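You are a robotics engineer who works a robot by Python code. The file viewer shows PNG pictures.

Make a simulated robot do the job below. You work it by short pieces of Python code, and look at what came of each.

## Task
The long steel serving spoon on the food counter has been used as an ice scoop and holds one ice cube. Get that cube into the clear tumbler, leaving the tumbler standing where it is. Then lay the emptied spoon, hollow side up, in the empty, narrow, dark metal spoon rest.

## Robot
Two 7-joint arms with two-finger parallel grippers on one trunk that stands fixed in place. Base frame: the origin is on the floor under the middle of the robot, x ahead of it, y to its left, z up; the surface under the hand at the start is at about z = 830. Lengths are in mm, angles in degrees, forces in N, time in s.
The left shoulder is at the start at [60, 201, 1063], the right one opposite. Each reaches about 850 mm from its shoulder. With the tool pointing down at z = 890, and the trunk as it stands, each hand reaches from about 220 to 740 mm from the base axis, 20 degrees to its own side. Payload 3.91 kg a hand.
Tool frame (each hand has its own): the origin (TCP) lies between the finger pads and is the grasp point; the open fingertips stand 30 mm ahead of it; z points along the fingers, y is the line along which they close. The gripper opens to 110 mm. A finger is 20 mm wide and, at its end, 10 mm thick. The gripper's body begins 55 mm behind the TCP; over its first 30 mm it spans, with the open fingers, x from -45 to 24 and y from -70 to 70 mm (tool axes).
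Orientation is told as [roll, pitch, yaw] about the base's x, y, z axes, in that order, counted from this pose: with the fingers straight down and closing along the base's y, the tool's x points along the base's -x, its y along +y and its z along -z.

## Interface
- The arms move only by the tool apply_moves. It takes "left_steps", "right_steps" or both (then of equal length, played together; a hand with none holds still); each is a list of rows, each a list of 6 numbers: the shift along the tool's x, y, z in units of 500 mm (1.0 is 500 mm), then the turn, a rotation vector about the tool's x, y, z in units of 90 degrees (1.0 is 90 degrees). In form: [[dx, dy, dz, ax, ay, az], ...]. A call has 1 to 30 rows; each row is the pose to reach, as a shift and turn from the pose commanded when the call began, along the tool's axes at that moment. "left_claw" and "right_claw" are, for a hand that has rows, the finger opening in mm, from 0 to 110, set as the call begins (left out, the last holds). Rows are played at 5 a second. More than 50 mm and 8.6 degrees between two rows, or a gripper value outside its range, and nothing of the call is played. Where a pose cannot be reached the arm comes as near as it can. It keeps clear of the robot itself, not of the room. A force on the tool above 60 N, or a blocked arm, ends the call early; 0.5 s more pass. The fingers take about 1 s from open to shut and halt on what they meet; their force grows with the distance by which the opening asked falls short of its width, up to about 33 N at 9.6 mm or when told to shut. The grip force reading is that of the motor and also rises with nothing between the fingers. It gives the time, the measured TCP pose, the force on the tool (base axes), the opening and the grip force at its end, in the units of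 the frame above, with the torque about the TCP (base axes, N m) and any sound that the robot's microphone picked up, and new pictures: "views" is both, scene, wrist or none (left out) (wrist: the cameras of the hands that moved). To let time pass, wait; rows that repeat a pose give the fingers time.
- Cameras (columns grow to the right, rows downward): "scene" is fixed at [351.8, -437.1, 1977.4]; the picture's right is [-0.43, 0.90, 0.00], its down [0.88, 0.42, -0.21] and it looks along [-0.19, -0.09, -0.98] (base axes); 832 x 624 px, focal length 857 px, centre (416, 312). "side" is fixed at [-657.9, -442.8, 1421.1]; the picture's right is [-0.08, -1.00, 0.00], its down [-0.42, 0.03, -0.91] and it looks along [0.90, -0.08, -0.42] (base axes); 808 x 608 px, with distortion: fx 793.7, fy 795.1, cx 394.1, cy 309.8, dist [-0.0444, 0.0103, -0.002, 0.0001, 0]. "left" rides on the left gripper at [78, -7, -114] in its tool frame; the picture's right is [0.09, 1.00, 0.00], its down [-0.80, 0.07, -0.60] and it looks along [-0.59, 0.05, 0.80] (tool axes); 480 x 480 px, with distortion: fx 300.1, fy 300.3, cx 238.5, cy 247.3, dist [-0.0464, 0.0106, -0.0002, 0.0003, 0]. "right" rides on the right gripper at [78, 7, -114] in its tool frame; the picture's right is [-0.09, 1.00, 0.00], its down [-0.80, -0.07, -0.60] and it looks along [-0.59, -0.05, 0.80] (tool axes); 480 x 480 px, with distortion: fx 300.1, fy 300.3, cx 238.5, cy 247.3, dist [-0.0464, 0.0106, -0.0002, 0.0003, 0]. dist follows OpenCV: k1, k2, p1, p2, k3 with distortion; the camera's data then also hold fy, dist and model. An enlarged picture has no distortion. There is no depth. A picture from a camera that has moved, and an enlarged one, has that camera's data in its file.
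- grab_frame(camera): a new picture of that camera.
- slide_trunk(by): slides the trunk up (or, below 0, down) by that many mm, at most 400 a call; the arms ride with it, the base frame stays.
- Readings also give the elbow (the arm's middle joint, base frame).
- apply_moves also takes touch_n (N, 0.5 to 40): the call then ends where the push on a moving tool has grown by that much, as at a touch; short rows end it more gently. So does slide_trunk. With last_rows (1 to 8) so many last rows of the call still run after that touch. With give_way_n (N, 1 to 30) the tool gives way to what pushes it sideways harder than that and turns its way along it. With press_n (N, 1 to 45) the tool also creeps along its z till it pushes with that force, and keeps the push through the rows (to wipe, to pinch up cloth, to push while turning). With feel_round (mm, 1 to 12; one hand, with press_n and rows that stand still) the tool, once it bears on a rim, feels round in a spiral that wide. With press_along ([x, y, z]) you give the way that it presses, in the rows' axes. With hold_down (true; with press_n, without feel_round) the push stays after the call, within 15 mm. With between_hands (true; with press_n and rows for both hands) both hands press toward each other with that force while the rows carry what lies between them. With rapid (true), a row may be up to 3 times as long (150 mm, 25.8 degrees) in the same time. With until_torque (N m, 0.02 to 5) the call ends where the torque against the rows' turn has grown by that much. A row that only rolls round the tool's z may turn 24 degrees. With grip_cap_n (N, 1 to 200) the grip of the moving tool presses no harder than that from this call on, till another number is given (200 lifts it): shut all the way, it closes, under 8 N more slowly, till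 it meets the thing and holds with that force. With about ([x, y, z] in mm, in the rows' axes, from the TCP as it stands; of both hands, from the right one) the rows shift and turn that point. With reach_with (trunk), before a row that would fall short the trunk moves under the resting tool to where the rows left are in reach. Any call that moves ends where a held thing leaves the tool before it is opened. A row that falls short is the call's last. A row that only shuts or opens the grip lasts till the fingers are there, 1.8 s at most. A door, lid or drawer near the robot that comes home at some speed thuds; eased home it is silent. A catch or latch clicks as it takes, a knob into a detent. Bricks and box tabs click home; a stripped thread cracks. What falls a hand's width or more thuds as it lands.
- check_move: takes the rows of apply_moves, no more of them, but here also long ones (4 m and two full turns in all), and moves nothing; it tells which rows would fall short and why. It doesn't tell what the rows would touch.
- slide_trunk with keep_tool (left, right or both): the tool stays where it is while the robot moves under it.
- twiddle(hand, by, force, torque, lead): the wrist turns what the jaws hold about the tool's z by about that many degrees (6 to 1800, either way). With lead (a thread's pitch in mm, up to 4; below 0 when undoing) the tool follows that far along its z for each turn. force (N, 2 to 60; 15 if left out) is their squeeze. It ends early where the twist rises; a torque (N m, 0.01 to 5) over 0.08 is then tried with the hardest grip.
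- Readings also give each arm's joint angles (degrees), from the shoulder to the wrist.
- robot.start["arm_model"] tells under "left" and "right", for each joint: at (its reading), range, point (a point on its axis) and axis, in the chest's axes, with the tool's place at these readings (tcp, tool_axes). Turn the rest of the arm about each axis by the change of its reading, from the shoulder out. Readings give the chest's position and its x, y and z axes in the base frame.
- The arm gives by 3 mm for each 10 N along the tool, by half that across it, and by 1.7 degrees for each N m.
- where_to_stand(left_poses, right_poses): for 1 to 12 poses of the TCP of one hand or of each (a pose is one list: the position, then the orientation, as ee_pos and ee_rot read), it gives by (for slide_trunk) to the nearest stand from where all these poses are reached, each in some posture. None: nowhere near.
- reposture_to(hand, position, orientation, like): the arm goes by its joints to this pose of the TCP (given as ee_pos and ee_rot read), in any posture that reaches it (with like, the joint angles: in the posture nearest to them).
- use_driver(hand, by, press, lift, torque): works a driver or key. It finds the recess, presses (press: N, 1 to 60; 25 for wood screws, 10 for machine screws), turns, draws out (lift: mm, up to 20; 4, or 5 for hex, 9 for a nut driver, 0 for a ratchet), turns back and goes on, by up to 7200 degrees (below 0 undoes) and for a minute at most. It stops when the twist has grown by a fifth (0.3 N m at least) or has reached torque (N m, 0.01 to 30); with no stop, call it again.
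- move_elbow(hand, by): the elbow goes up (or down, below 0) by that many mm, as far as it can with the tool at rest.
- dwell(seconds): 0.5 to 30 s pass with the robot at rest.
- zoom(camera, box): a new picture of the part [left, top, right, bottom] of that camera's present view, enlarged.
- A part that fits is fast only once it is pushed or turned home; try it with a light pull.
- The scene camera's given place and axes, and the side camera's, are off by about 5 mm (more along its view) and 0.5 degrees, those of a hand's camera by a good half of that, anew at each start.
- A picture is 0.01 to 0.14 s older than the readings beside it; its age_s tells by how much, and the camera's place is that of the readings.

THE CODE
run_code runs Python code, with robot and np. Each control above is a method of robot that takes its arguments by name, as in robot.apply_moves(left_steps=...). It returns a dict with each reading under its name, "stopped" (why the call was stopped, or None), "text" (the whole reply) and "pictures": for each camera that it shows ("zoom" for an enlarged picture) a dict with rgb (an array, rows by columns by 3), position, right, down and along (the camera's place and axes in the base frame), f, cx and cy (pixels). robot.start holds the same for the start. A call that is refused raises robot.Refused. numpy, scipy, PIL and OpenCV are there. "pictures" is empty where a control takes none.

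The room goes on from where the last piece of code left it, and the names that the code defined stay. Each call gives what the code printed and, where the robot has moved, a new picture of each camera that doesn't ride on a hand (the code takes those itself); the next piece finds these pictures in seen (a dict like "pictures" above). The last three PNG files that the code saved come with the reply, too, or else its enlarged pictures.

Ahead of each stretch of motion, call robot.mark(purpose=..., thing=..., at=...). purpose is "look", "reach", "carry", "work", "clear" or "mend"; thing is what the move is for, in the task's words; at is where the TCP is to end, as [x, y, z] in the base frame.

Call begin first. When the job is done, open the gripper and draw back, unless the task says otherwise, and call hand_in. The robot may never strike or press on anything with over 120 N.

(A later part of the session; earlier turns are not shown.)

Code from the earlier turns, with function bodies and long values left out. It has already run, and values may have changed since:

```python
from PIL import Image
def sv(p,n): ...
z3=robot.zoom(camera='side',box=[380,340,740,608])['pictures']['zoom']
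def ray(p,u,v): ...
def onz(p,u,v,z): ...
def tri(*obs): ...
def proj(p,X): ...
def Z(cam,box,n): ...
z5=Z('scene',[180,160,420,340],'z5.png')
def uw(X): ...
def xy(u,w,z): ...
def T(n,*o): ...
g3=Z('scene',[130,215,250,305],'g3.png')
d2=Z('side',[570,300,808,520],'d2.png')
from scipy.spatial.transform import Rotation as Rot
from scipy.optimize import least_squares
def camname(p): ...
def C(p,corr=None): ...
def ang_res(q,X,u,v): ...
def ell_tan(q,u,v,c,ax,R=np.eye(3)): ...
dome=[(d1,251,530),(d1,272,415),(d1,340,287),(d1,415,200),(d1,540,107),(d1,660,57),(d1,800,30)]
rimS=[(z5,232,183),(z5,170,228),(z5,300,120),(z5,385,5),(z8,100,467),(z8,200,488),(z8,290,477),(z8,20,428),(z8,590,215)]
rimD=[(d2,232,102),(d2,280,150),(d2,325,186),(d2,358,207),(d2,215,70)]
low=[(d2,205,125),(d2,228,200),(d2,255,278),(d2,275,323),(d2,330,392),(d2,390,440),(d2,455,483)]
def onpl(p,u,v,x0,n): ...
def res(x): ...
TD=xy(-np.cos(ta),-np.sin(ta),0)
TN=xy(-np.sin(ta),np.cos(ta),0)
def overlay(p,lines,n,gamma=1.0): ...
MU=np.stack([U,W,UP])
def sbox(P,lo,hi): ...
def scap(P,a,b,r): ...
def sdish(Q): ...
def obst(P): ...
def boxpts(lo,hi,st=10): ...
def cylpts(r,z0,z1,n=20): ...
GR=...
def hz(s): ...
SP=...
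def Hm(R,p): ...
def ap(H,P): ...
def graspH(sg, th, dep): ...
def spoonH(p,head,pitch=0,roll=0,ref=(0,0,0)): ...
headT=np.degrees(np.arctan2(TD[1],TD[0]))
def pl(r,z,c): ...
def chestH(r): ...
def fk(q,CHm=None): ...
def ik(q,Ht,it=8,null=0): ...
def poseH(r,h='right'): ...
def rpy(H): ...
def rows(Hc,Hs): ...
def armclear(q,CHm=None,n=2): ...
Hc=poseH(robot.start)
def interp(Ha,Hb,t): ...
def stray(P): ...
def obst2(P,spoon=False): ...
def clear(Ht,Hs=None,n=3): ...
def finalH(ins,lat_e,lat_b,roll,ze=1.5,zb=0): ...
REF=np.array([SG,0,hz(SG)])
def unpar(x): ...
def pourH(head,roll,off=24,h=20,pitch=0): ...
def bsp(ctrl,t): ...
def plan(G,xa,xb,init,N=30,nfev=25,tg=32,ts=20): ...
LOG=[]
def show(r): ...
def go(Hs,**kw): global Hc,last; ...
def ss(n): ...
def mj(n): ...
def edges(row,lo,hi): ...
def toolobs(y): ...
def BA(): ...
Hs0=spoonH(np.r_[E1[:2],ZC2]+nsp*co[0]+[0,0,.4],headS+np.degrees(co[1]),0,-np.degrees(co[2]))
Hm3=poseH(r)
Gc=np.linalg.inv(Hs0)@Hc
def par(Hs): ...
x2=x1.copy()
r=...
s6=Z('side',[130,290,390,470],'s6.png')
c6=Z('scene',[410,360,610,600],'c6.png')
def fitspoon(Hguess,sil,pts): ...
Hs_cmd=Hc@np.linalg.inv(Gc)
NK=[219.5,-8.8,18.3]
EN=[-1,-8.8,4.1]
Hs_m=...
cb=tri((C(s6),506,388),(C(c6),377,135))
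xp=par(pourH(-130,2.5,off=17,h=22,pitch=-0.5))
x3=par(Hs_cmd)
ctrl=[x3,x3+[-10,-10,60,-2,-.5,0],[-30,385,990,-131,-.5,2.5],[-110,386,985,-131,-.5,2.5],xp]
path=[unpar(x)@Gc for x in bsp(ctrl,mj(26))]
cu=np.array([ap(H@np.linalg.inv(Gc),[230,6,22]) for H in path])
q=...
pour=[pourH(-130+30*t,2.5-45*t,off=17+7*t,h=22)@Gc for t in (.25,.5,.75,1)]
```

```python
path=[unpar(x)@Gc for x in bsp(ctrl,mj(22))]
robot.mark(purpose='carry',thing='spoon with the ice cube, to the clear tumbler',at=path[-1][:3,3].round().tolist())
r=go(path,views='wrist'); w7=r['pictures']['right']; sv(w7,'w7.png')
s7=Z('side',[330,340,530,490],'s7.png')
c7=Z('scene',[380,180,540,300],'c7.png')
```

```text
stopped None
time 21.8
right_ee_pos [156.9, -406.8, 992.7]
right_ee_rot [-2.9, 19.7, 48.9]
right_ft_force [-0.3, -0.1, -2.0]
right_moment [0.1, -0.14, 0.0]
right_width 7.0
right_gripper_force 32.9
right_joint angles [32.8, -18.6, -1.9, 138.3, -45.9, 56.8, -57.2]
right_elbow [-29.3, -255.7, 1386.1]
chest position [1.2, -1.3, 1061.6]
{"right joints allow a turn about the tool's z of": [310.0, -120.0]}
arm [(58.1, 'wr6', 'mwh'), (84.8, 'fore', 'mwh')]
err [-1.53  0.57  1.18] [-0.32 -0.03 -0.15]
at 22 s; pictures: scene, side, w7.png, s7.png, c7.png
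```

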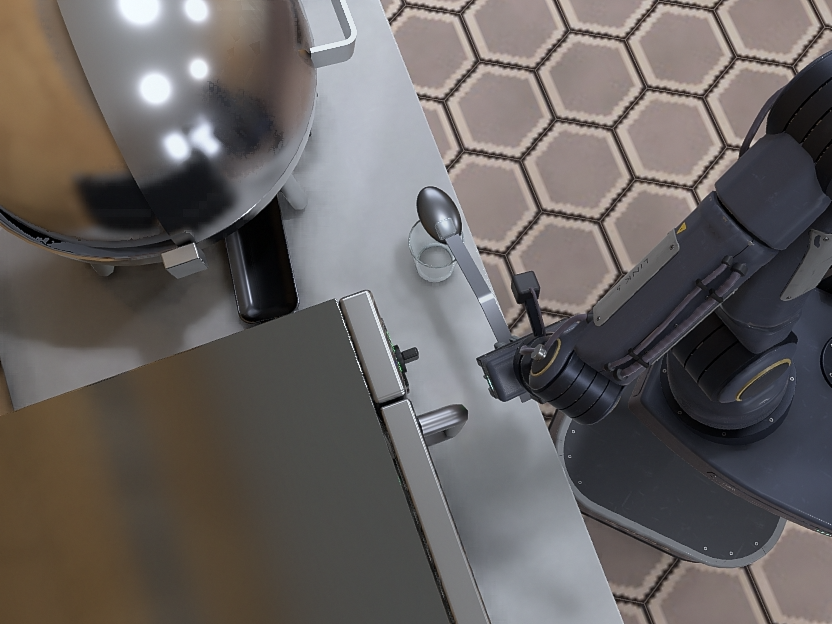

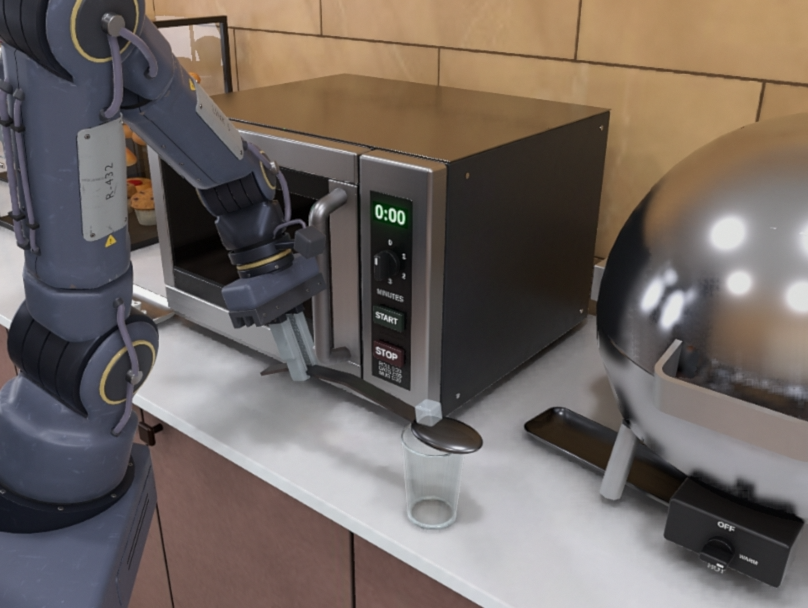

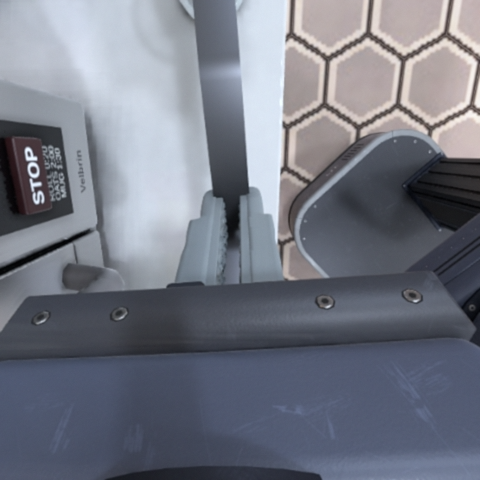

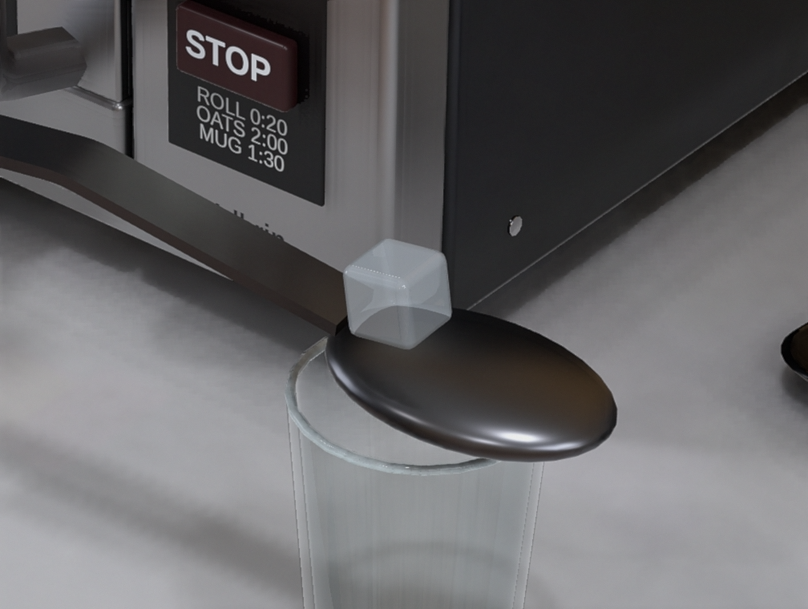

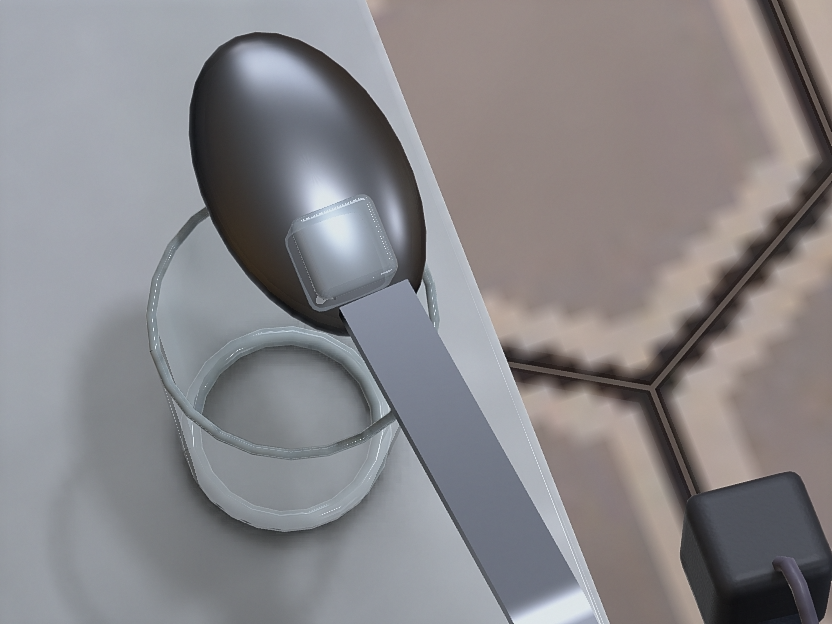

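```python
Hs_cmd=Hc@np.linalg.inv(Gc)
Hs_m=fitspoon(Hs_cmd,[(s7,325,350),(s7,345,396),(s7,420,440),(s7,520,461),(s7,590,451),(s7,617,417),(s7,590,365),(s7,520,322),(c7,258,32),(c7,208,60),(c7,189,130),(c7,207,210),(c7,265,295),(c7,330,62),(c7,395,140),(c7,426,240)],[(NK,s7,336,324),(NK,c7,408,279),([219.5,8.8,18.3],c7,341,309)])
cb=tri((C(s7),398,293),(C(c7),342,252)); print(par(Hs_m),par(Hs_cmd),cb,ap(np.linalg.inv(Hs_m),cb[0]),ap(np.linalg.inv(Hs_cmd),cb[0]))
print('bowl ref diff',ap(np.linalg.inv(Hs_cmd)@Hs_m,[228,0,6.3]),'tumbler',tri((C(c7),294,319),(C(z3),119,220)))
def pourT(t):
    ro=2.5-42.5*t
    H=pourH(-130+27*t,ro,off=17+8*min(1,t/0.35),h=np.interp(t,[0,.35,1,1.6],[22,17,23,29]),pitch=-0.5)
    H[:3,3]+=H[:3,0]*1.5*min(1,t/.35); return H
q=np.array(r['right_joint angles'])
for t in np.linspace(0,1.5,11):
    H=pourT(t)@Gc; q=ik(q,H); print(round(t,2),q.round(),clear(H,pourT(t),3),armclear(q,n=1))
```

```text
delta [-2.39  0.29 -0.58  5.75  0.47  0.1 ] res 1.150275640166334
[-180.17  400.35  975.49 -129.85   -0.04    8.25] [-182.57  400.25  976.07 -130.     -0.5     2.5 ] (array([  52.4, -542.5,  970.7]), [0.3, 0.3]) [230.53   4.54  22.72] [228.08   5.74  21.26]
bowl ref diff [225.42   2.86   4.49] tumbler (array([  61.4, -550. ,  932.3]), [0.2, 0.2])
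0.0 [ 33. -18.  -2. 138. -46.  56. -57.] [(13.5, 'spoon', 'tumbler'), (23.6, 'body', 'mwh'), (44.9, 'wrist', 'mwh')] [(54.6, 'wr6', 'mwh')]
0.15 [ 32. -17.  -3. 137. -44.  60. -64.] [(11.2, 'spoon', 'tumbler'), (28.2, 'body', 'mwh'), (41.9, 'wrist', 'mwh')] [(47.8, 'wr6', 'mwh')]
0.3 [ 32. -15.  -4. 137. -43.  63. -70.] [(8.1, 'spoon', 'tumbler'), (30.6, 'body', 'mwh'), (38.5, 'wrist', 'mwh')] [(40.4, 'wr6', 'mwh')]
0.45 [ 31. -13.  -4. 137. -43.  67. -75.] [(6.5, 'spoon', 'tumbler'), (30.9, 'body', 'mwh'), (32.8, 'wrist', 'mwh')] [(32.7, 'wr6', 'mwh')]
0.6 [ 31. -10.  -4. 136. -43.  70. -78.] [(6.0, 'spoon', 'tumbler'), (27.7, 'wrist', 'mwh'), (30.5, 'body', 'mwh')] [(23.9, 'wr6', 'mwh')]
0.75 [ 31.  -7.  -4. 136. -44.  73. -81.] [(5.6, 'spoon', 'tumbler'), (23.0, 'wrist', 'mwh'), (33.1, 'body', 'mwh')] [(19.2, 'wr6', 'mwh')]
0.9 [ 30.  -4.  -3. 137. -46.  76. -83.] [(5.3, 'spoon', 'tumbler'), (22.7, 'wrist', 'mwh'), (38.8, 'body', 'mwh')] [(18.8, 'wr6', 'mwh')]
1.05 [ 30.  -0.  -2. 138. -48.  79. -84.] [(4.8, 'spoon', 'tumbler'), (27.8, 'wrist', 'mwh'), (39.2, 'cam', 'mwh')] [(20.7, 'wr6', 'mwh')]
1.2 [ 29.   4.  -2. 139. -50.  81. -83.] [(4.4, 'spoon', 'tumbler'), (32.4, 'cam', 'mwh'), (36.0, 'wrist', 'mwh')] [(27.4, 'wr6', 'mwh')]
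1.35 [ 29.   8.  -1. 141. -52.  83. -82.] [(4.2, 'spoon', 'tumbler'), (30.5, 'cam', 'mwh'), (45.0, 'cam', 'knob')] [(38.0, 'wr6', 'mwh')]
1.5 [ 28.  13.  -1. 143. -55.  85. -80.] [(4.3, 'spoon', 'tumbler'), (32.1, 'cam', 'mwh'), (49.7, 'cam', 'knob')] [(50.3, 'wr6', 'mwh')]
at 22 s; pictures: none, as the robot has not moved
```

```python
Gc=np.linalg.inv(Hs_m)@Hc; xs=par(Hs_m)
d0=ap(Hs_m,[228,0,6.3])-ap(pourH(xs[3],xs[5],off=14,h=20),[228,0,6.3]); print(d0)
def pourT(t):
    k=min(1,t/0.4)
    H=pourH(xs[3]+31*t,xs[5]-46*t,off=14+10*k,h=np.interp(t,[0,.4,1,1.6],[20,17,23,29]),pitch=xs[4])
    H[:3,3]+=H[:3,0]*1.0*k+d0*(1-k); return H
path=[pourT(t)@Gc for t in ss(18)]
q=np.array(r['right_joint angles']); cl=[]
for H in path: q=ik(q,H); cl.append(armclear(q,n=1)[0][0])
print(min(cl),min(clear(H,n=1)[0] for H in path))
assert min(cl)>15
robot.mark(purpose='work',thing='ice cube into the clear tumbler',at=path[-1][:3,3].round().tolist())
r=go(path)
s8=Z('side',[330,370,550,540],'s8.png')
c8=Z('scene',[380,180,540,300],'c8.png')
```

```text
[1.62 2.03 0.29]
24.2 (24.2, 'body', 'mwh')
stopped None
time 25.8
right_ee_pos [86.8, -383.4, 986.4]
right_ee_rot [45.0, 14.3, 94.6]
right_ft_force [-0.3, -0.5, -1.0]
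right_moment [0.13, -0.04, 0.02]
right_width 7.0
right_gripper_force 32.6
right_joint angles [29.2, -2.3, -2.5, 140.0, -49.6, 79.5, -85.2]
right_elbow [47.2, -309.3, 1381.3]
chest position [1.4, -1.4, 1061.6]
{"right joints allow a turn about the tool's z of": [250.0, -80.0], 'heard': 'thud'}
arm [(32.9, 'wr6', 'mwh'), (51.9, 'fore', 'mwh')]
err [-1.66  0.81  1.53] [-0.17 -0.22 -0.08]
at 26 s; pictures: scene, side, s8.png, c8.png
```

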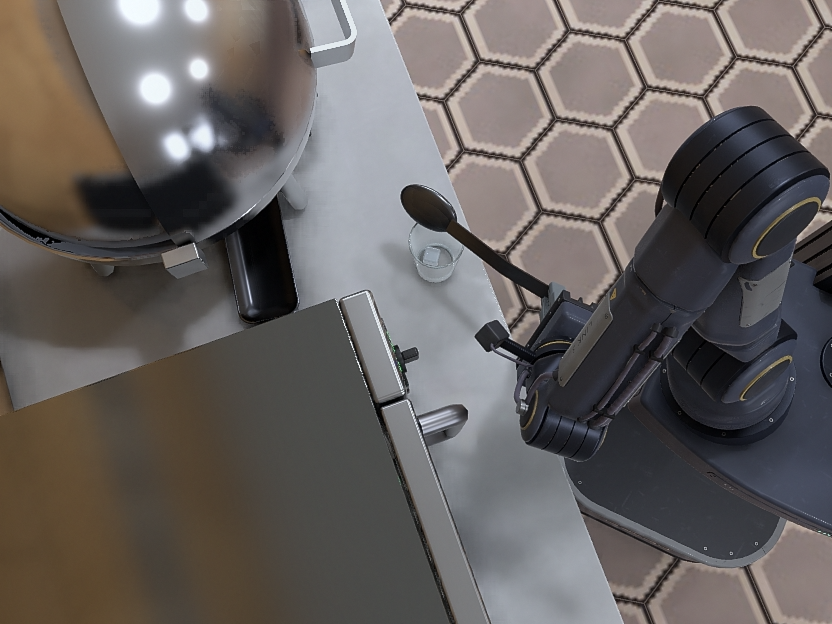

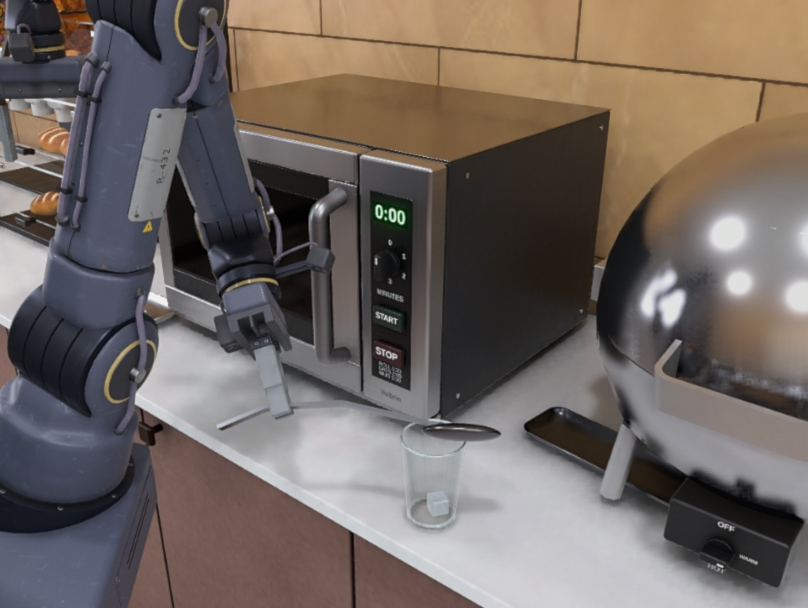

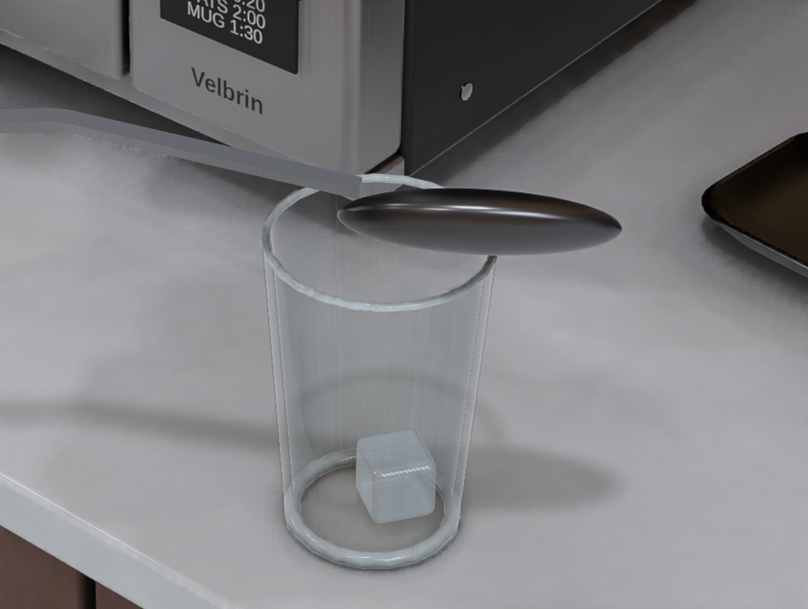

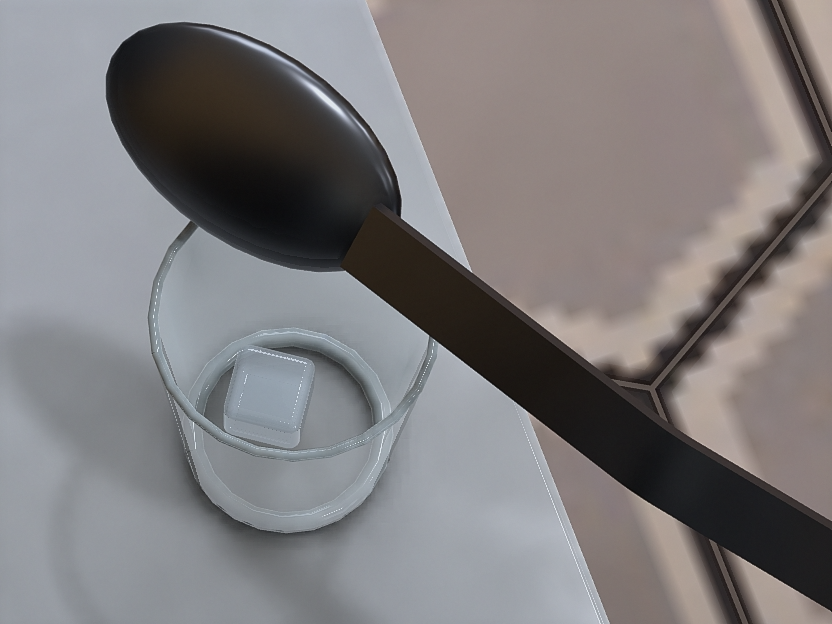

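```python
s9=Z('side',[200,200,400,440],'s9.png')
c9=Z('scene',[460,270,660,470],'c9.png')
s10=Z('side',[205,350,345,450],'s10.png')
def res(x):
    c=x[:3];R=x[3];h1=x[4];h2=x[5];dz=x[6]
    r=[ell_tan(C(p),u,v,c,np.array([R,R,h1]))*R for p,u,v in dome]
    r+=[np.linalg.norm(onz(C(p),u,v,c[2])-c)-R for p,u,v in rimS+rimD]
    r+=[ell_tan(C(p),u,v,c-[0,0,dz],np.array([R,R,h2]))*R for p,u,v in low]
    return r
s=least_squares(res,[60,-950,1045,220,200,150,20]); print(s.x,uw(s.x[:3])); DISH=s.x
for zz in (1060,1075): print('hinge',zz,[uw(onz(C(g3),*uv,zz)) for uv in [(217,268),(447,191),(480,298),(250,376)]])
print('mw side',[uw(onz(C(z5),*uv,1190.9)) for uv in [(540,479),(125,624),(660,450),(722,620)]])
for zz in (840,843,846):
  print('rest',zz, np.array([uw(onz(C(z5),*uv,zz))[:2] for uv in [(157,270),(205,530),(240,566),(400,528),(413,490),(337,125)]]).tolist())
  print('rest side', np.array([uw(onz(C(z3),*uv,zz))[:2] for uv in [(319,195),(385,152),(410,153),(528,208),(497,296),(643,370),(690,308)]]).tolist())
print('leg foot side',[uw(onz(C(d2),*uv,832)) for uv in [(211,525),(225,540),(250,548),(268,544)]])
print('leg foot scene',[uw(onz(C(z5),*uv,832)) for uv in [(398,170),(422,172),(441,155),(441,132)]])
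# leg axis from both outlines
def legres(x):
    a=xy(x[0],x[1],832);b=xy(x[2],x[3],950);e=(b-a)/np.linalg.norm(b-a);r=[]
    for p,u,v in [(d2,211,525),(d2,273,335),(d2,268,544),(d2,320,385),(z5,398,170),(z5,350,108),(z5,441,132),(z5,388,48)]:
        o,d=ray(C(p),u,v);n=np.cross(d,e);n/=np.linalg.norm(n);r.append(abs((o-a)@n)-x[4])
    return r
s=least_squares(legres,[-490,580,-505,595,12]);print('leg',s.x,np.array(s.fun)); LEG=s.x
```

```text
[  64.01 -951.65 1044.92  221.25  226.58  193.06   -0.77] [-627.7  718.2 1044.9]
hinge 1060 [array([-400.9,  740.7, 1060. ]), array([-400.6,  702.2, 1060. ]), array([-381.7,  702.3, 1060. ]), array([-381.8,  740.7, 1060. ])]
hinge 1075 [array([-395.2,  737.7, 1075. ]), array([-395. ,  699.8, 1075. ]), array([-376.4,  699.9, 1075. ]), array([-376.5,  737.7, 1075. ])]
mw side [array([-253.7,  571.6, 1190.9]), array([-253.7,  689.7, 1190.9]), array([-250.3,  538.2, 1190.9]), array([-200.1,  537.9, 1190.9])]
rest 840 [[-475.1, 694.8], [-367.0, 708.3], [-348.6, 699.7], [-341.8, 636.1], [-354.6, 626.5], [-508.7, 608.3]]
rest side [[-339.6, 640.5], [-345.6, 708.5], [-358.1, 717.3], [-441.1, 707.3], [-465.9, 616.7], [-551.6, 606.8], [-550.5, 673.4]]
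rest 843 [[-474.0, 694.4], [-366.2, 707.9], [-347.8, 699.3], [-341.0, 635.9], [-353.8, 626.3], [-507.5, 608.2]]
rest side [[-341.8, 636.4], [-347.9, 704.0], [-360.3, 712.8], [-442.8, 702.9], [-467.5, 612.7], [-552.8, 602.9], [-551.7, 669.1]]
rest 846 [[-472.9, 694.0], [-365.4, 707.5], [-347.1, 699.0], [-340.3, 635.6], [-353.0, 626.1], [-506.3, 608.1]]
rest side [[-344.1, 632.3], [-350.1, 699.5], [-362.4, 708.3], [-444.5, 698.4], [-469.1, 608.7], [-553.9, 598.9], [-552.8, 664.9]]
leg foot side [array([-475.7,  588.1,  832. ]), array([-484.9,  582.5,  832. ]), array([-495.5,  584.4,  832. ]), array([-500.2,  591.8,  832. ])]
leg foot scene [array([-485.2,  591.3,  832. ]), array([-481. ,  582.4,  832. ]), array([-485.3,  572.9,  832. ]), array([-494.6,  569.8,  832. ])]
leg [-490.4   580.82 -503.62  593.45   11.93] [ 0.08 -0.31  0.13 -0.35 -0.44  0.65 -0.3   0.52]
at 26 s; pictures: s9.png, c9.png, s10.png
```

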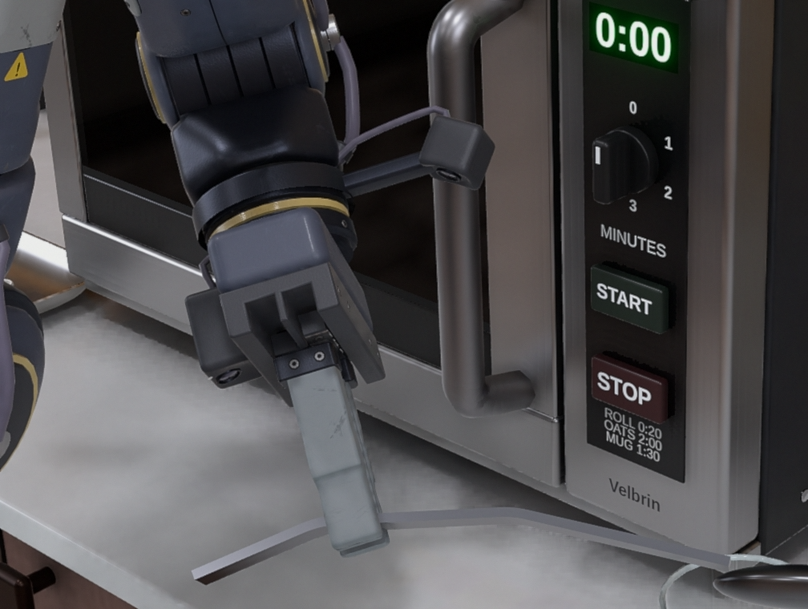

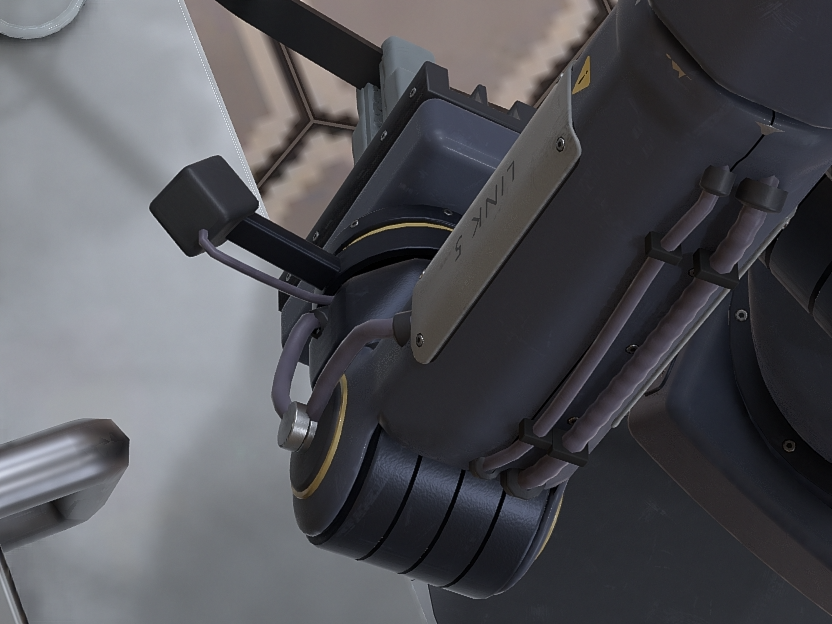

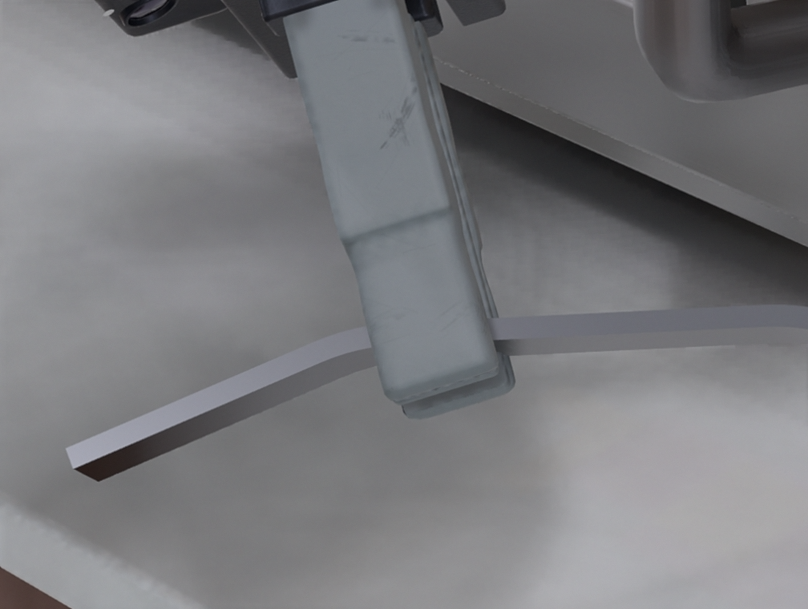

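```python
Hs_cmd=Hc@np.linalg.inv(Gc)
Hs_m=fitspoon(Hs_cmd,[(s8,337,214),(s8,370,237),(s8,450,252),(s8,530,254),(s8,600,243),(s8,622,228),(s8,590,206),(s8,520,191),(s8,440,188),(c8,185,22),(c8,130,37),(c8,106,82),(c8,125,148),(c8,195,226),(c8,300,269),(c8,280,53),(c8,360,120),(c8,400,195)],
 [(NK,s8,361,179),(NK,c8,377,205),([219.5,8.8,18.3],c8,342,264),(EN,s10,66,451),([0.2,-8.8,0.5],s10,74,469),([0.2,8.8,0.5],s10,99,481)])
print(par(Hs_m),par(Hs_cmd))
Gc=np.linalg.inv(Hs_m)@Hc; print(Gc, np.degrees(np.arcsin(Gc[0,2])),np.degrees(np.arctan2(Gc[1,2],-Gc[2,2])))
ERR=np.array([-1.4,0.5,1.3])
Hreal=Hc.copy(); Hreal[:3,3]+=ERR
overlay(s9,[[p] for p in ap(Hreal,np.r_[GR['cam'],GR['body'][::3],GR['bbox'][::2]])],'o1.png',.7)
overlay(c9,[[p] for p in ap(Hreal,np.r_[GR['cam'],GR['body'][::3],GR['wrist']])],'o2.png',.7)
DC=np.array([-627.7,718.2,1045.]); T0=xy(-344.2,668.6,842)
def sdish(Q):
    d=Q-DC; ax=np.where(d[:,2:3]>0,np.array([[222,222,227.]]),np.array([[222,222,193.]]))
    k0=np.linalg.norm(d/ax,axis=1);k1=np.linalg.norm(d/ax**2,axis=1); return k0*(k0-1)/k1
def obst2(P,spoon=False):
    Q=P@MU.T
    dd=np.maximum(sdish(Q),885-Q[:,2])
    return np.stack([sbox(Q,[-254,536,830],[335,1000,1192]),sbox(Q,[-132,479,908],[-104,535,1145]),sbox(Q,[-233,509,930],[-163,535,1095]),dd,sbox(Q,[-410,699,1015],[-379,742,1068]),
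      sbox(Q,[-695,457,1055],[-560,522,1095]),sbox(Q,[-690,505,845],[-568,595,910]),scap(Q,[-490.4,580.8,832],[-504.7,594.5,960],13),scap(Q,[-490,855,835],[-505,842,960],14),
      sbox(np.c_[np.linalg.norm(Q[:,:2]-[-345.6,432.5],axis=1),0*Q[:,0],Q[:,2]],[-36,-99,700],[36,99,934])])
GR['fing']=np.r_[boxpts([-10,-19,-55],[10,19,0]),boxpts([-10,-14,0],[10,14,30])]
GP=np.concatenate(list(GR.values()))
Gr=np.linalg.inv(Hs_m)@Hreal
ZF=833.0
def finalH(ins,lat_e,lat_b,roll,ze=1.5,zb=0):
    hd=headT-np.degrees(np.arcsin((lat_e-lat_b)/253))
    p=T0+TD*ins+TN*lat_e; p[2]=836; pit=0
    for k in range(3):
        H=spoonH(p,hd,pit,roll);P=ap(H,SP); a=P[SP[:,0]<20,2].min()-(ZF+ze); b=P[SP[:,0]>220,2].min()-(ZF+zb)
        p[2]-=a; pit+=np.degrees((b-a)/253)
    return spoonH(p,hd,pit,roll)
for roll in (25,30,35,40):
  for ins in (14,18,22):
    Hs=finalH(ins,-8,0,roll); print(roll,ins,clear(Hs@Gr,Hs,6),sdish(ap(Hs,SP)@MU.T).min().round(1))
```

```text
delta [  1.58   1.17  -1.61 -11.39  -0.44   0.86] res 3.084571019808846
[-220.63  328.19  971.82  -97.93    0.24  -49.14] [-219.32  327.31  973.81  -98.85   -0.04  -37.75]
[[ 0.95 -0.02  0.33 57.41]
 [-0.05 -1.    0.09 -2.16]
 [ 0.32 -0.1  -0.94 45.75]
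 [ 0.    0.    0.    1.  ]] 19.02583036288059 5.29722875567399
25 14 [(13.3, 'cam', 'dish'), (17.4, 'body', 'dish'), (17.5, 'spoon', 'dish'), (19.8, 'spoon', 'dbox'), (26.9, 'spoon', 'leg1'), (28.5, 'wrist', 'mw')] 5.1
25 18 [(10.8, 'cam', 'dish'), (14.1, 'body', 'dish'), (17.4, 'spoon', 'dish'), (19.4, 'spoon', 'dbox'), (26.5, 'spoon', 'leg1'), (32.5, 'wrist', 'mw')] 5.0
25 22 [(8.4, 'cam', 'dish'), (10.9, 'body', 'dish'), (17.0, 'spoon', 'dish'), (19.0, 'spoon', 'dbox'), (25.9, 'spoon', 'leg1'), (36.3, 'flange', 'dish')] 4.9
30 14 [(17.6, 'spoon', 'dish'), (20.4, 'spoon', 'dbox'), (21.4, 'body', 'dish'), (24.7, 'spoon', 'leg1'), (25.1, 'cam', 'dish'), (29.9, 'wrist', 'mw')] 2.3
30 18 [(16.5, 'spoon', 'dish'), (18.3, 'body', 'dish'), (19.9, 'spoon', 'dbox'), (22.7, 'cam', 'dish'), (24.3, 'spoon', 'leg1'), (33.9, 'wrist', 'mw')] 2.2
30 22 [(15.1, 'body', 'dish'), (16.5, 'spoon', 'dish'), (19.5, 'spoon', 'dbox'), (20.3, 'cam', 'dish'), (23.6, 'spoon', 'leg1'), (37.9, 'wrist', 'mw')] 2.1
35 14 [(17.4, 'spoon', 'dish'), (20.6, 'spoon', 'dbox'), (22.8, 'spoon', 'leg1'), (26.2, 'body', 'dish'), (35.8, 'wrist', 'mw'), (36.6, 'cam', 'dish')] -0.3
35 18 [(16.6, 'spoon', 'dish'), (20.2, 'spoon', 'dbox'), (22.4, 'spoon', 'leg1'), (23.1, 'body', 'dish'), (34.4, 'cam', 'dish'), (39.3, 'wrist', 'mw')] -0.4
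35 22 [(15.9, 'spoon', 'dish'), (19.7, 'spoon', 'dbox'), (20.0, 'body', 'dish'), (21.6, 'spoon', 'leg1'), (32.1, 'cam', 'dish'), (39.7, 'wrist', 'tumbler')] -0.4
40 14 [(16.7, 'spoon', 'dish'), (20.9, 'spoon', 'dbox'), (21.1, 'spoon', 'leg1'), (22.4, 'wrist', 'tumbler'), (29.2, 'flange', 'tumbler'), (31.8, 'body', 'dish')] -2.8
40 18 [(16.7, 'spoon', 'dish'), (20.4, 'spoon', 'dbox'), (20.7, 'spoon', 'leg1'), (22.0, 'wrist', 'tumbler'), (28.7, 'body', 'dish'), (28.9, 'flange', 'tumbler')] -2.9
40 22 [(15.6, 'spoon', 'dish'), (19.8, 'spoon', 'leg1'), (20.0, 'spoon', 'dbox'), (21.8, 'wrist', 'tumbler'), (25.7, 'body', 'dish'), (28.7, 'flange', 'tumbler')] -3.0
at 26 s; pictures: o1.png, o2.png
```

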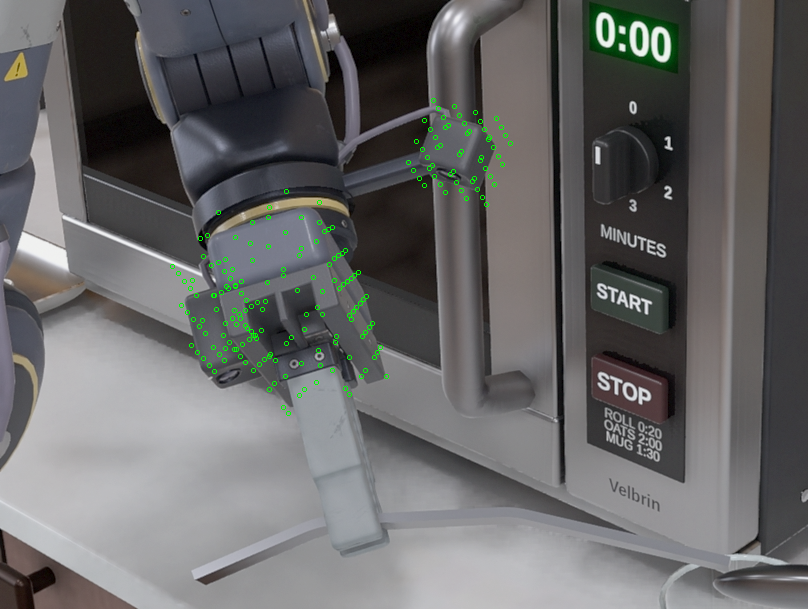

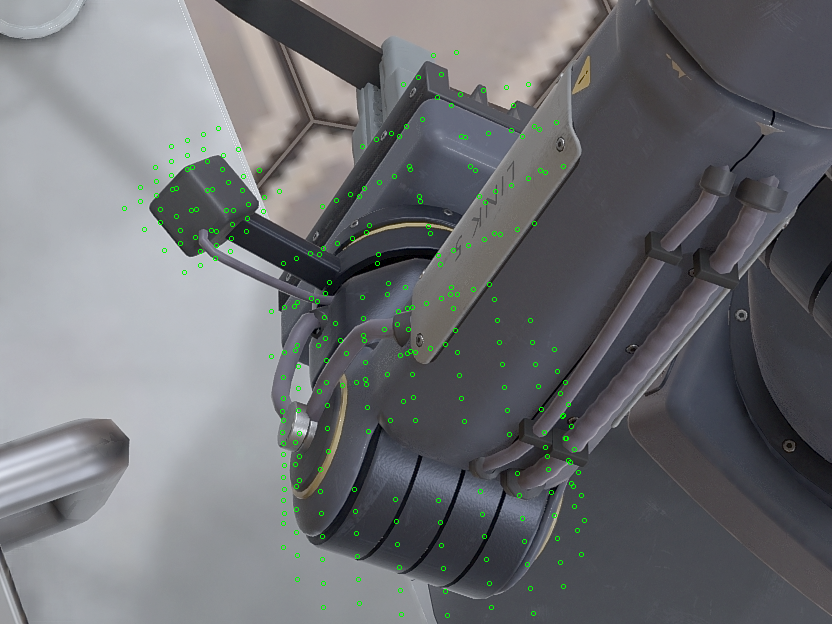

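```python
w8=robot.grab_frame(camera='right')['pictures']['right']
Image.fromarray(np.hstack([np.asarray(w7['rgb'])[0:300,150:320],np.asarray(w8['rgb'])[0:300,150:320]])).resize((1020,900),Image.BICUBIC).save('cmp.png')
def real(H): H=H.copy(); H[:3,3]+=ERR; return H
HA=poseH(LOG[-3]);HB=poseH(LOG[-2]);HC_=poseH(LOG[-1])
OB=[(HA,[(s6,460,432),(s6,480,464),(s6,530,487),(s6,580,493),(s6,620,483),(s6,636,458),(s6,615,426),(s6,570,403),(c6,333,18),(c6,308,35),(c6,301,70),(c6,318,120),(c6,375,35),(c6,405,77),(c6,417,120)],[(0,s6,465,406),(0,c6,412,143),(1,c6,381,160),(2,s6,89,294)]),
(HB,[(s7,325,350),(s7,345,396),(s7,420,440),(s7,520,461),(s7,590,451),(s7,617,417),(s7,590,365),(s7,520,322),(c7,258,32),(c7,208,60),(c7,189,130),(c7,207,210),(c7,265,295),(c7,330,62),(c7,395,140),(c7,426,240)],[(0,s7,336,324),(0,c7,408,279),(1,c7,341,309)]),
(HC_,[(s8,337,214),(s8,370,237),(s8,450,252),(s8,530,254),(s8,600,243),(s8,622,228),(s8,590,206),(s8,520,191),(s8,440,188),(c8,185,22),(c8,130,37),(c8,106,82),(c8,125,148),(c8,195,226),(c8,300,269),(c8,280,53),(c8,360,120),(c8,400,195)],[(0,s8,361,179),(0,c8,377,205),(1,c8,342,264),(2,s10,66,451)])]
# spoon frame = its natural resting frame on the counter
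Gn=Hm(Rot.from_euler('x',-4.4,degrees=True).as_matrix(),[0,0,0])@np.linalg.inv(Hs0)@Hm3
def res(x):
    r=[]
    for i,(H,sil_,pts) in enumerate(OB):
        H=H.copy(); H[:3,3]+=x[18+3*i:21+3*i]; Hs=H@np.linalg.inv(Gn)
        r+=[ell_tan(C(p),u,v,ap(Hs,x[:3]),x[3:6],Hs[:3,:3]@Rot.from_rotvec(np.radians(x[6:9])).as_matrix())*(25 if camname(p)=='scene' else 14)*2 for p,u,v in sil_]
        for k,p,u,v in pts: r+=list(2*ang_res(C(p),ap(Hs,x[9+3*k:12+3*k]),u,v))
    return np.r_[r,x[18:]/1.2]
s=least_squares(res,np.r_[254,0,6.3,41,25,6,0,0,0,NK,219.5,8.8,18.3,EN,np.zeros(9)]); print(s.x.reshape(-1,3),np.abs(s.fun).max()/2); print(Gn)
```

```text
[[253.5    2.78   4.74]
 [ 40.97  24.85   9.12]
 [ -0.94   1.37  -0.61]
 [219.08  -5.85  15.83]
 [219.07  11.58  14.36]
 [ -1.42  -6.45   3.87]
 [ -1.16   0.48   0.5 ]
 [  0.9    0.95  -1.18]
 [  1.1   -1.19  -0.34]] 0.9293924117591814
[[ 0.95 -0.01  0.32 58.08]
 [ 0.02 -1.   -0.08  3.66]
 [ 0.32  0.08 -0.94 44.95]
 [ 0.    0.    0.    1.  ]]
at 26 s; pictures: cmp.png
```

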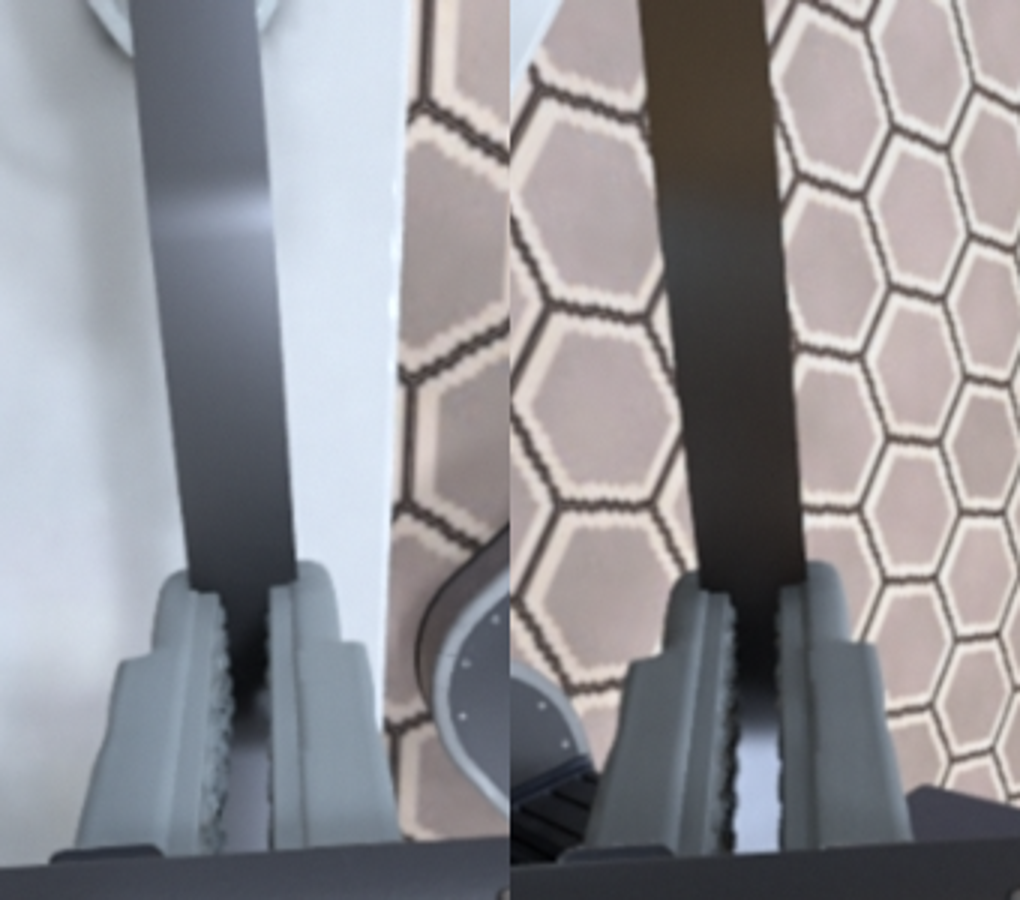

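```python
BC=np.array([254.5,0,9.])
Hsym=spoonH([253.5,2.78,4.74],0.1,0.35,-3,BC)
Gr=np.linalg.inv(Hsym)@Gn; print(Gr)
a=np.linspace(0,2*np.pi,24,endpoint=False)
SP=np.array([[s_,y,hz(s_)+2+dz] for s_ in np.linspace(-2,218,23) for y,dz in((-9,-2),(-9,2),(9,-2),(9,2),(0,-4),(0,4))]+[[254.5+41*k*np.cos(t),25*k*np.sin(t),9+sg*9*np.sqrt(1-k*k)] for t in a for k in(1,.92,.8,.6,.3,0) for sg in(-1,1)])
def bowlH(l,lat,zb,dl,pitch,roll):
    p=T0+TD*l+TN*lat; H=spoonH(p,headT+dl,pitch,roll,BC); H[2,3]+=zb-ap(H,SP[SP[:,0]>220])[:,2].min(); return H
Hf=bowlH(270.5,-2,832,1.3,0,30)
print(clear(Hf@Gr,Hf,6),ap(Hf,[0.5,0,4]),ap(Hf@Gr,GR['fing'])[:,2].min())
q=ik([-63,-18,-134,107,-34,23,-116],Hf@Gr,30)
def wrap(q): return (q+180)%360-180
for k in range(8): q=ik(q,Hf@Gr,8,null=-6)
for k in range(18):
    print(wrap(q).round(),uw(fk(q)[1][3]).round(),armclear(q)); q=ik(q,Hf@Gr,8,null=3); q=ik(q,Hf@Gr,8,null=3)
for l,zb in ((120,880),(150,860),(175,846),(200,837),(225,837),(245,837),(260,837)):
    best=[]
    for dl in range(4,66,4):
        for pit in (4,8,12,16,20,24):
            for roll in (0,10,20,25,30):
                Hs=bowlH(l,2,zb,dl,pit,roll)
                best.append((round(min(obst2(ap(Hs@Gr,GP[::2])).min(),obst2(ap(Hs,SP[::2])).min()+10),1),dl,pit,roll))
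    best.sort(reverse=True); print(l,[tuple(float(v) for v in b) for b in best[:10]])
```

```text
[[ 0.94 -0.01  0.33 58.84]
 [ 0.   -1.   -0.03 -0.82]
 [ 0.33  0.03 -0.94 48.03]
 [ 0.    0.    0.    1.  ]]
[(5.4, 'cam', 'dish'), (12.0, 'body', 'dish'), (15.8, 'spoon', 'dish'), (18.6, 'spoon', 'dbox'), (26.8, 'spoon', 'leg1'), (31.9, 'wrist', 'mw')] [ 213.15 -722.22  842.35] 845.5941692564669
[-135.  -34.  133.   96.   76.   13. -177.] [-162.  437. 1281.] [(-15.4, 'fore', 'mw'), (9.9, 'fore', 'knob')]
[-130.  -31.  141.   96.   65.    9. -170.] [-179.  425. 1288.] [(-7.8, 'fore', 'mw'), (16.5, 'fore', 'knob')]
[-124.  -29.  150.   96.   46.    6. -153.] [-196.  414. 1293.] [(-0.6, 'fore', 'mw'), (22.7, 'fore', 'knob')]
[-119.  -28.  158.   96.   11.    4. -121.] [-211.  405. 1296.] [(5.5, 'fore', 'mw'), (27.2, 'fore', 'knob')]
[-114.  -27.  164.   96.  -23.    5.  -89.] [-222.  397. 1297.] [(10.4, 'fore', 'mw'), (30.5, 'fore', 'knob')]
[-106.  -26.  175.   96.  -57.    7.  -58.] [-241.  385. 1297.] [(18.3, 'fore', 'mw'), (33.9, 'wr6', 'mw')]
[ -95.  -27. -170.   96.  -74.   12.  -45.] [-264.  369. 1295.] [(26.9, 'fore', 'mw'), (35.2, 'wr6', 'mw')]
[ -86.  -28. -158.   96.  -82.   17.  -41.] [-286.  355. 1289.] [(33.1, 'fore', 'mw'), (35.8, 'wr6', 'mw')]
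[ -77.  -30. -146.   96.  -87.   22.  -40.] [-307.  341. 1281.] [(35.9, 'wr6', 'mw'), (37.9, 'fore', 'mw')]
[ -71.  -33. -136.   96.  -91.   26.  -40.] [-326.  327. 1270.] [(35.9, 'wr6', 'mw'), (41.2, 'fore', 'mw')]
[ -66.  -36. -128.   96.  -95.   31.  -40.] [-345.  315. 1257.] [(36.0, 'wr6', 'mw'), (43.1, 'fore', 'mw')]
[ -62.  -40. -120.   96.  -98.   36.  -41.] [-362.  303. 1242.] [(35.8, 'wr6', 'mw'), (44.4, 'fore', 'mw')]
[ -59.  -44. -114.   96. -101.   41.  -42.] [-377.  292. 1224.] [(35.6, 'wr6', 'mw'), (45.7, 'fore', 'mw')]
[ -56.  -48. -108.   96. -104.   45.  -44.] [-391.  282. 1205.] [(35.4, 'wr6', 'mw'), (46.8, 'fore', 'mw')]
[ -55.  -52. -103.   96. -106.   50.  -45.] [-403.  274. 1184.] [(35.2, 'wr6', 'mw'), (47.8, 'fore', 'mw')]
[ -54.  -56.  -98.   96. -109.   54.  -47.] [-413.  266. 1162.] [(35.0, 'wr6', 'mw'), (48.7, 'fore', 'mw')]
[ -53.  -60.  -93.   96. -112.   59.  -49.] [-421.  260. 1139.] [(34.7, 'wr6', 'mw'), (49.3, 'fore', 'mw')]
[ -53.  -65.  -89.   96. -114.   63.  -51.] [-427.  256. 1115.] [(34.4, 'wr6', 'mw'), (49.8, 'fore', 'mw')]
120 [(20.2, 60.0, 16.0, 10.0), (20.2, 56.0, 16.0, 10.0), (19.8, 56.0, 16.0, 20.0), (19.7, 44.0, 20.0, 10.0), (19.6, 52.0, 16.0, 10.0), (19.4, 48.0, 20.0, 10.0), (19.2, 56.0, 12.0, 10.0), (19.2, 48.0, 16.0, 10.0), (19.1, 52.0, 20.0, 0.0), (19.0, 48.0, 20.0, 0.0)]
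150 [(24.8, 48.0, 8.0, 10.0), (24.7, 44.0, 8.0, 10.0), (24.7, 40.0, 8.0, 10.0), (24.5, 36.0, 12.0, 10.0), (24.0, 48.0, 4.0, 10.0), (23.1, 40.0, 12.0, 10.0), (22.7, 44.0, 4.0, 10.0), (22.4, 48.0, 8.0, 0.0), (22.3, 48.0, 12.0, 0.0), (22.2, 44.0, 12.0, 0.0)]
175 [(26.9, 28.0, 8.0, 20.0), (25.7, 24.0, 8.0, 20.0), (24.2, 24.0, 8.0, 25.0), (23.2, 24.0, 12.0, 25.0), (23.2, 20.0, 12.0, 25.0), (22.9, 16.0, 12.0, 25.0), (22.5, 44.0, 4.0, 0.0), (22.3, 28.0, 12.0, 25.0), (21.5, 24.0, 4.0, 25.0), (21.5, 20.0, 8.0, 25.0)]
200 [(29.5, 20.0, 4.0, 25.0), (28.9, 16.0, 8.0, 30.0), (28.6, 20.0, 8.0, 30.0), (26.8, 16.0, 4.0, 30.0), (25.3, 12.0, 8.0, 30.0), (23.5, 24.0, 4.0, 20.0), (21.4, 16.0, 8.0, 25.0), (21.2, 8.0, 12.0, 30.0), (21.0, 20.0, 8.0, 25.0), (20.8, 12.0, 12.0, 30.0)]
225 [(26.5, 16.0, 4.0, 30.0), (25.9, 12.0, 4.0, 30.0), (20.8, 8.0, 4.0, 30.0), (17.2, 20.0, 4.0, 25.0), (16.6, 24.0, 4.0, 25.0), (16.6, 16.0, 4.0, 25.0), (16.5, 20.0, 4.0, 30.0), (16.2, 20.0, 8.0, 30.0), (16.2, 16.0, 8.0, 30.0), (15.8, 12.0, 8.0, 30.0)]
245 [(16.1, 48.0, 4.0, 30.0), (15.5, 16.0, 4.0, 30.0), (15.0, 52.0, 4.0, 30.0), (14.2, 12.0, 4.0, 30.0), (12.5, 20.0, 4.0, 30.0), (12.4, 8.0, 4.0, 30.0), (11.2, 44.0, 4.0, 30.0), (10.4, 56.0, 4.0, 30.0), (10.3, 60.0, 4.0, 30.0), (10.3, 4.0, 4.0, 30.0)]
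260 [(13.8, 40.0, 4.0, 30.0), (12.1, 44.0, 4.0, 30.0), (8.9, 48.0, 4.0, 30.0), (7.7, 16.0, 4.0, 30.0), (7.0, 36.0, 4.0, 30.0), (6.1, 20.0, 4.0, 30.0), (5.6, 52.0, 4.0, 30.0), (5.6, 12.0, 4.0, 30.0), (4.6, 48.0, 4.0, 25.0), (4.5, 52.0, 4.0, 25.0)]
at 26 s; pictures: none, as the robot has not moved
```

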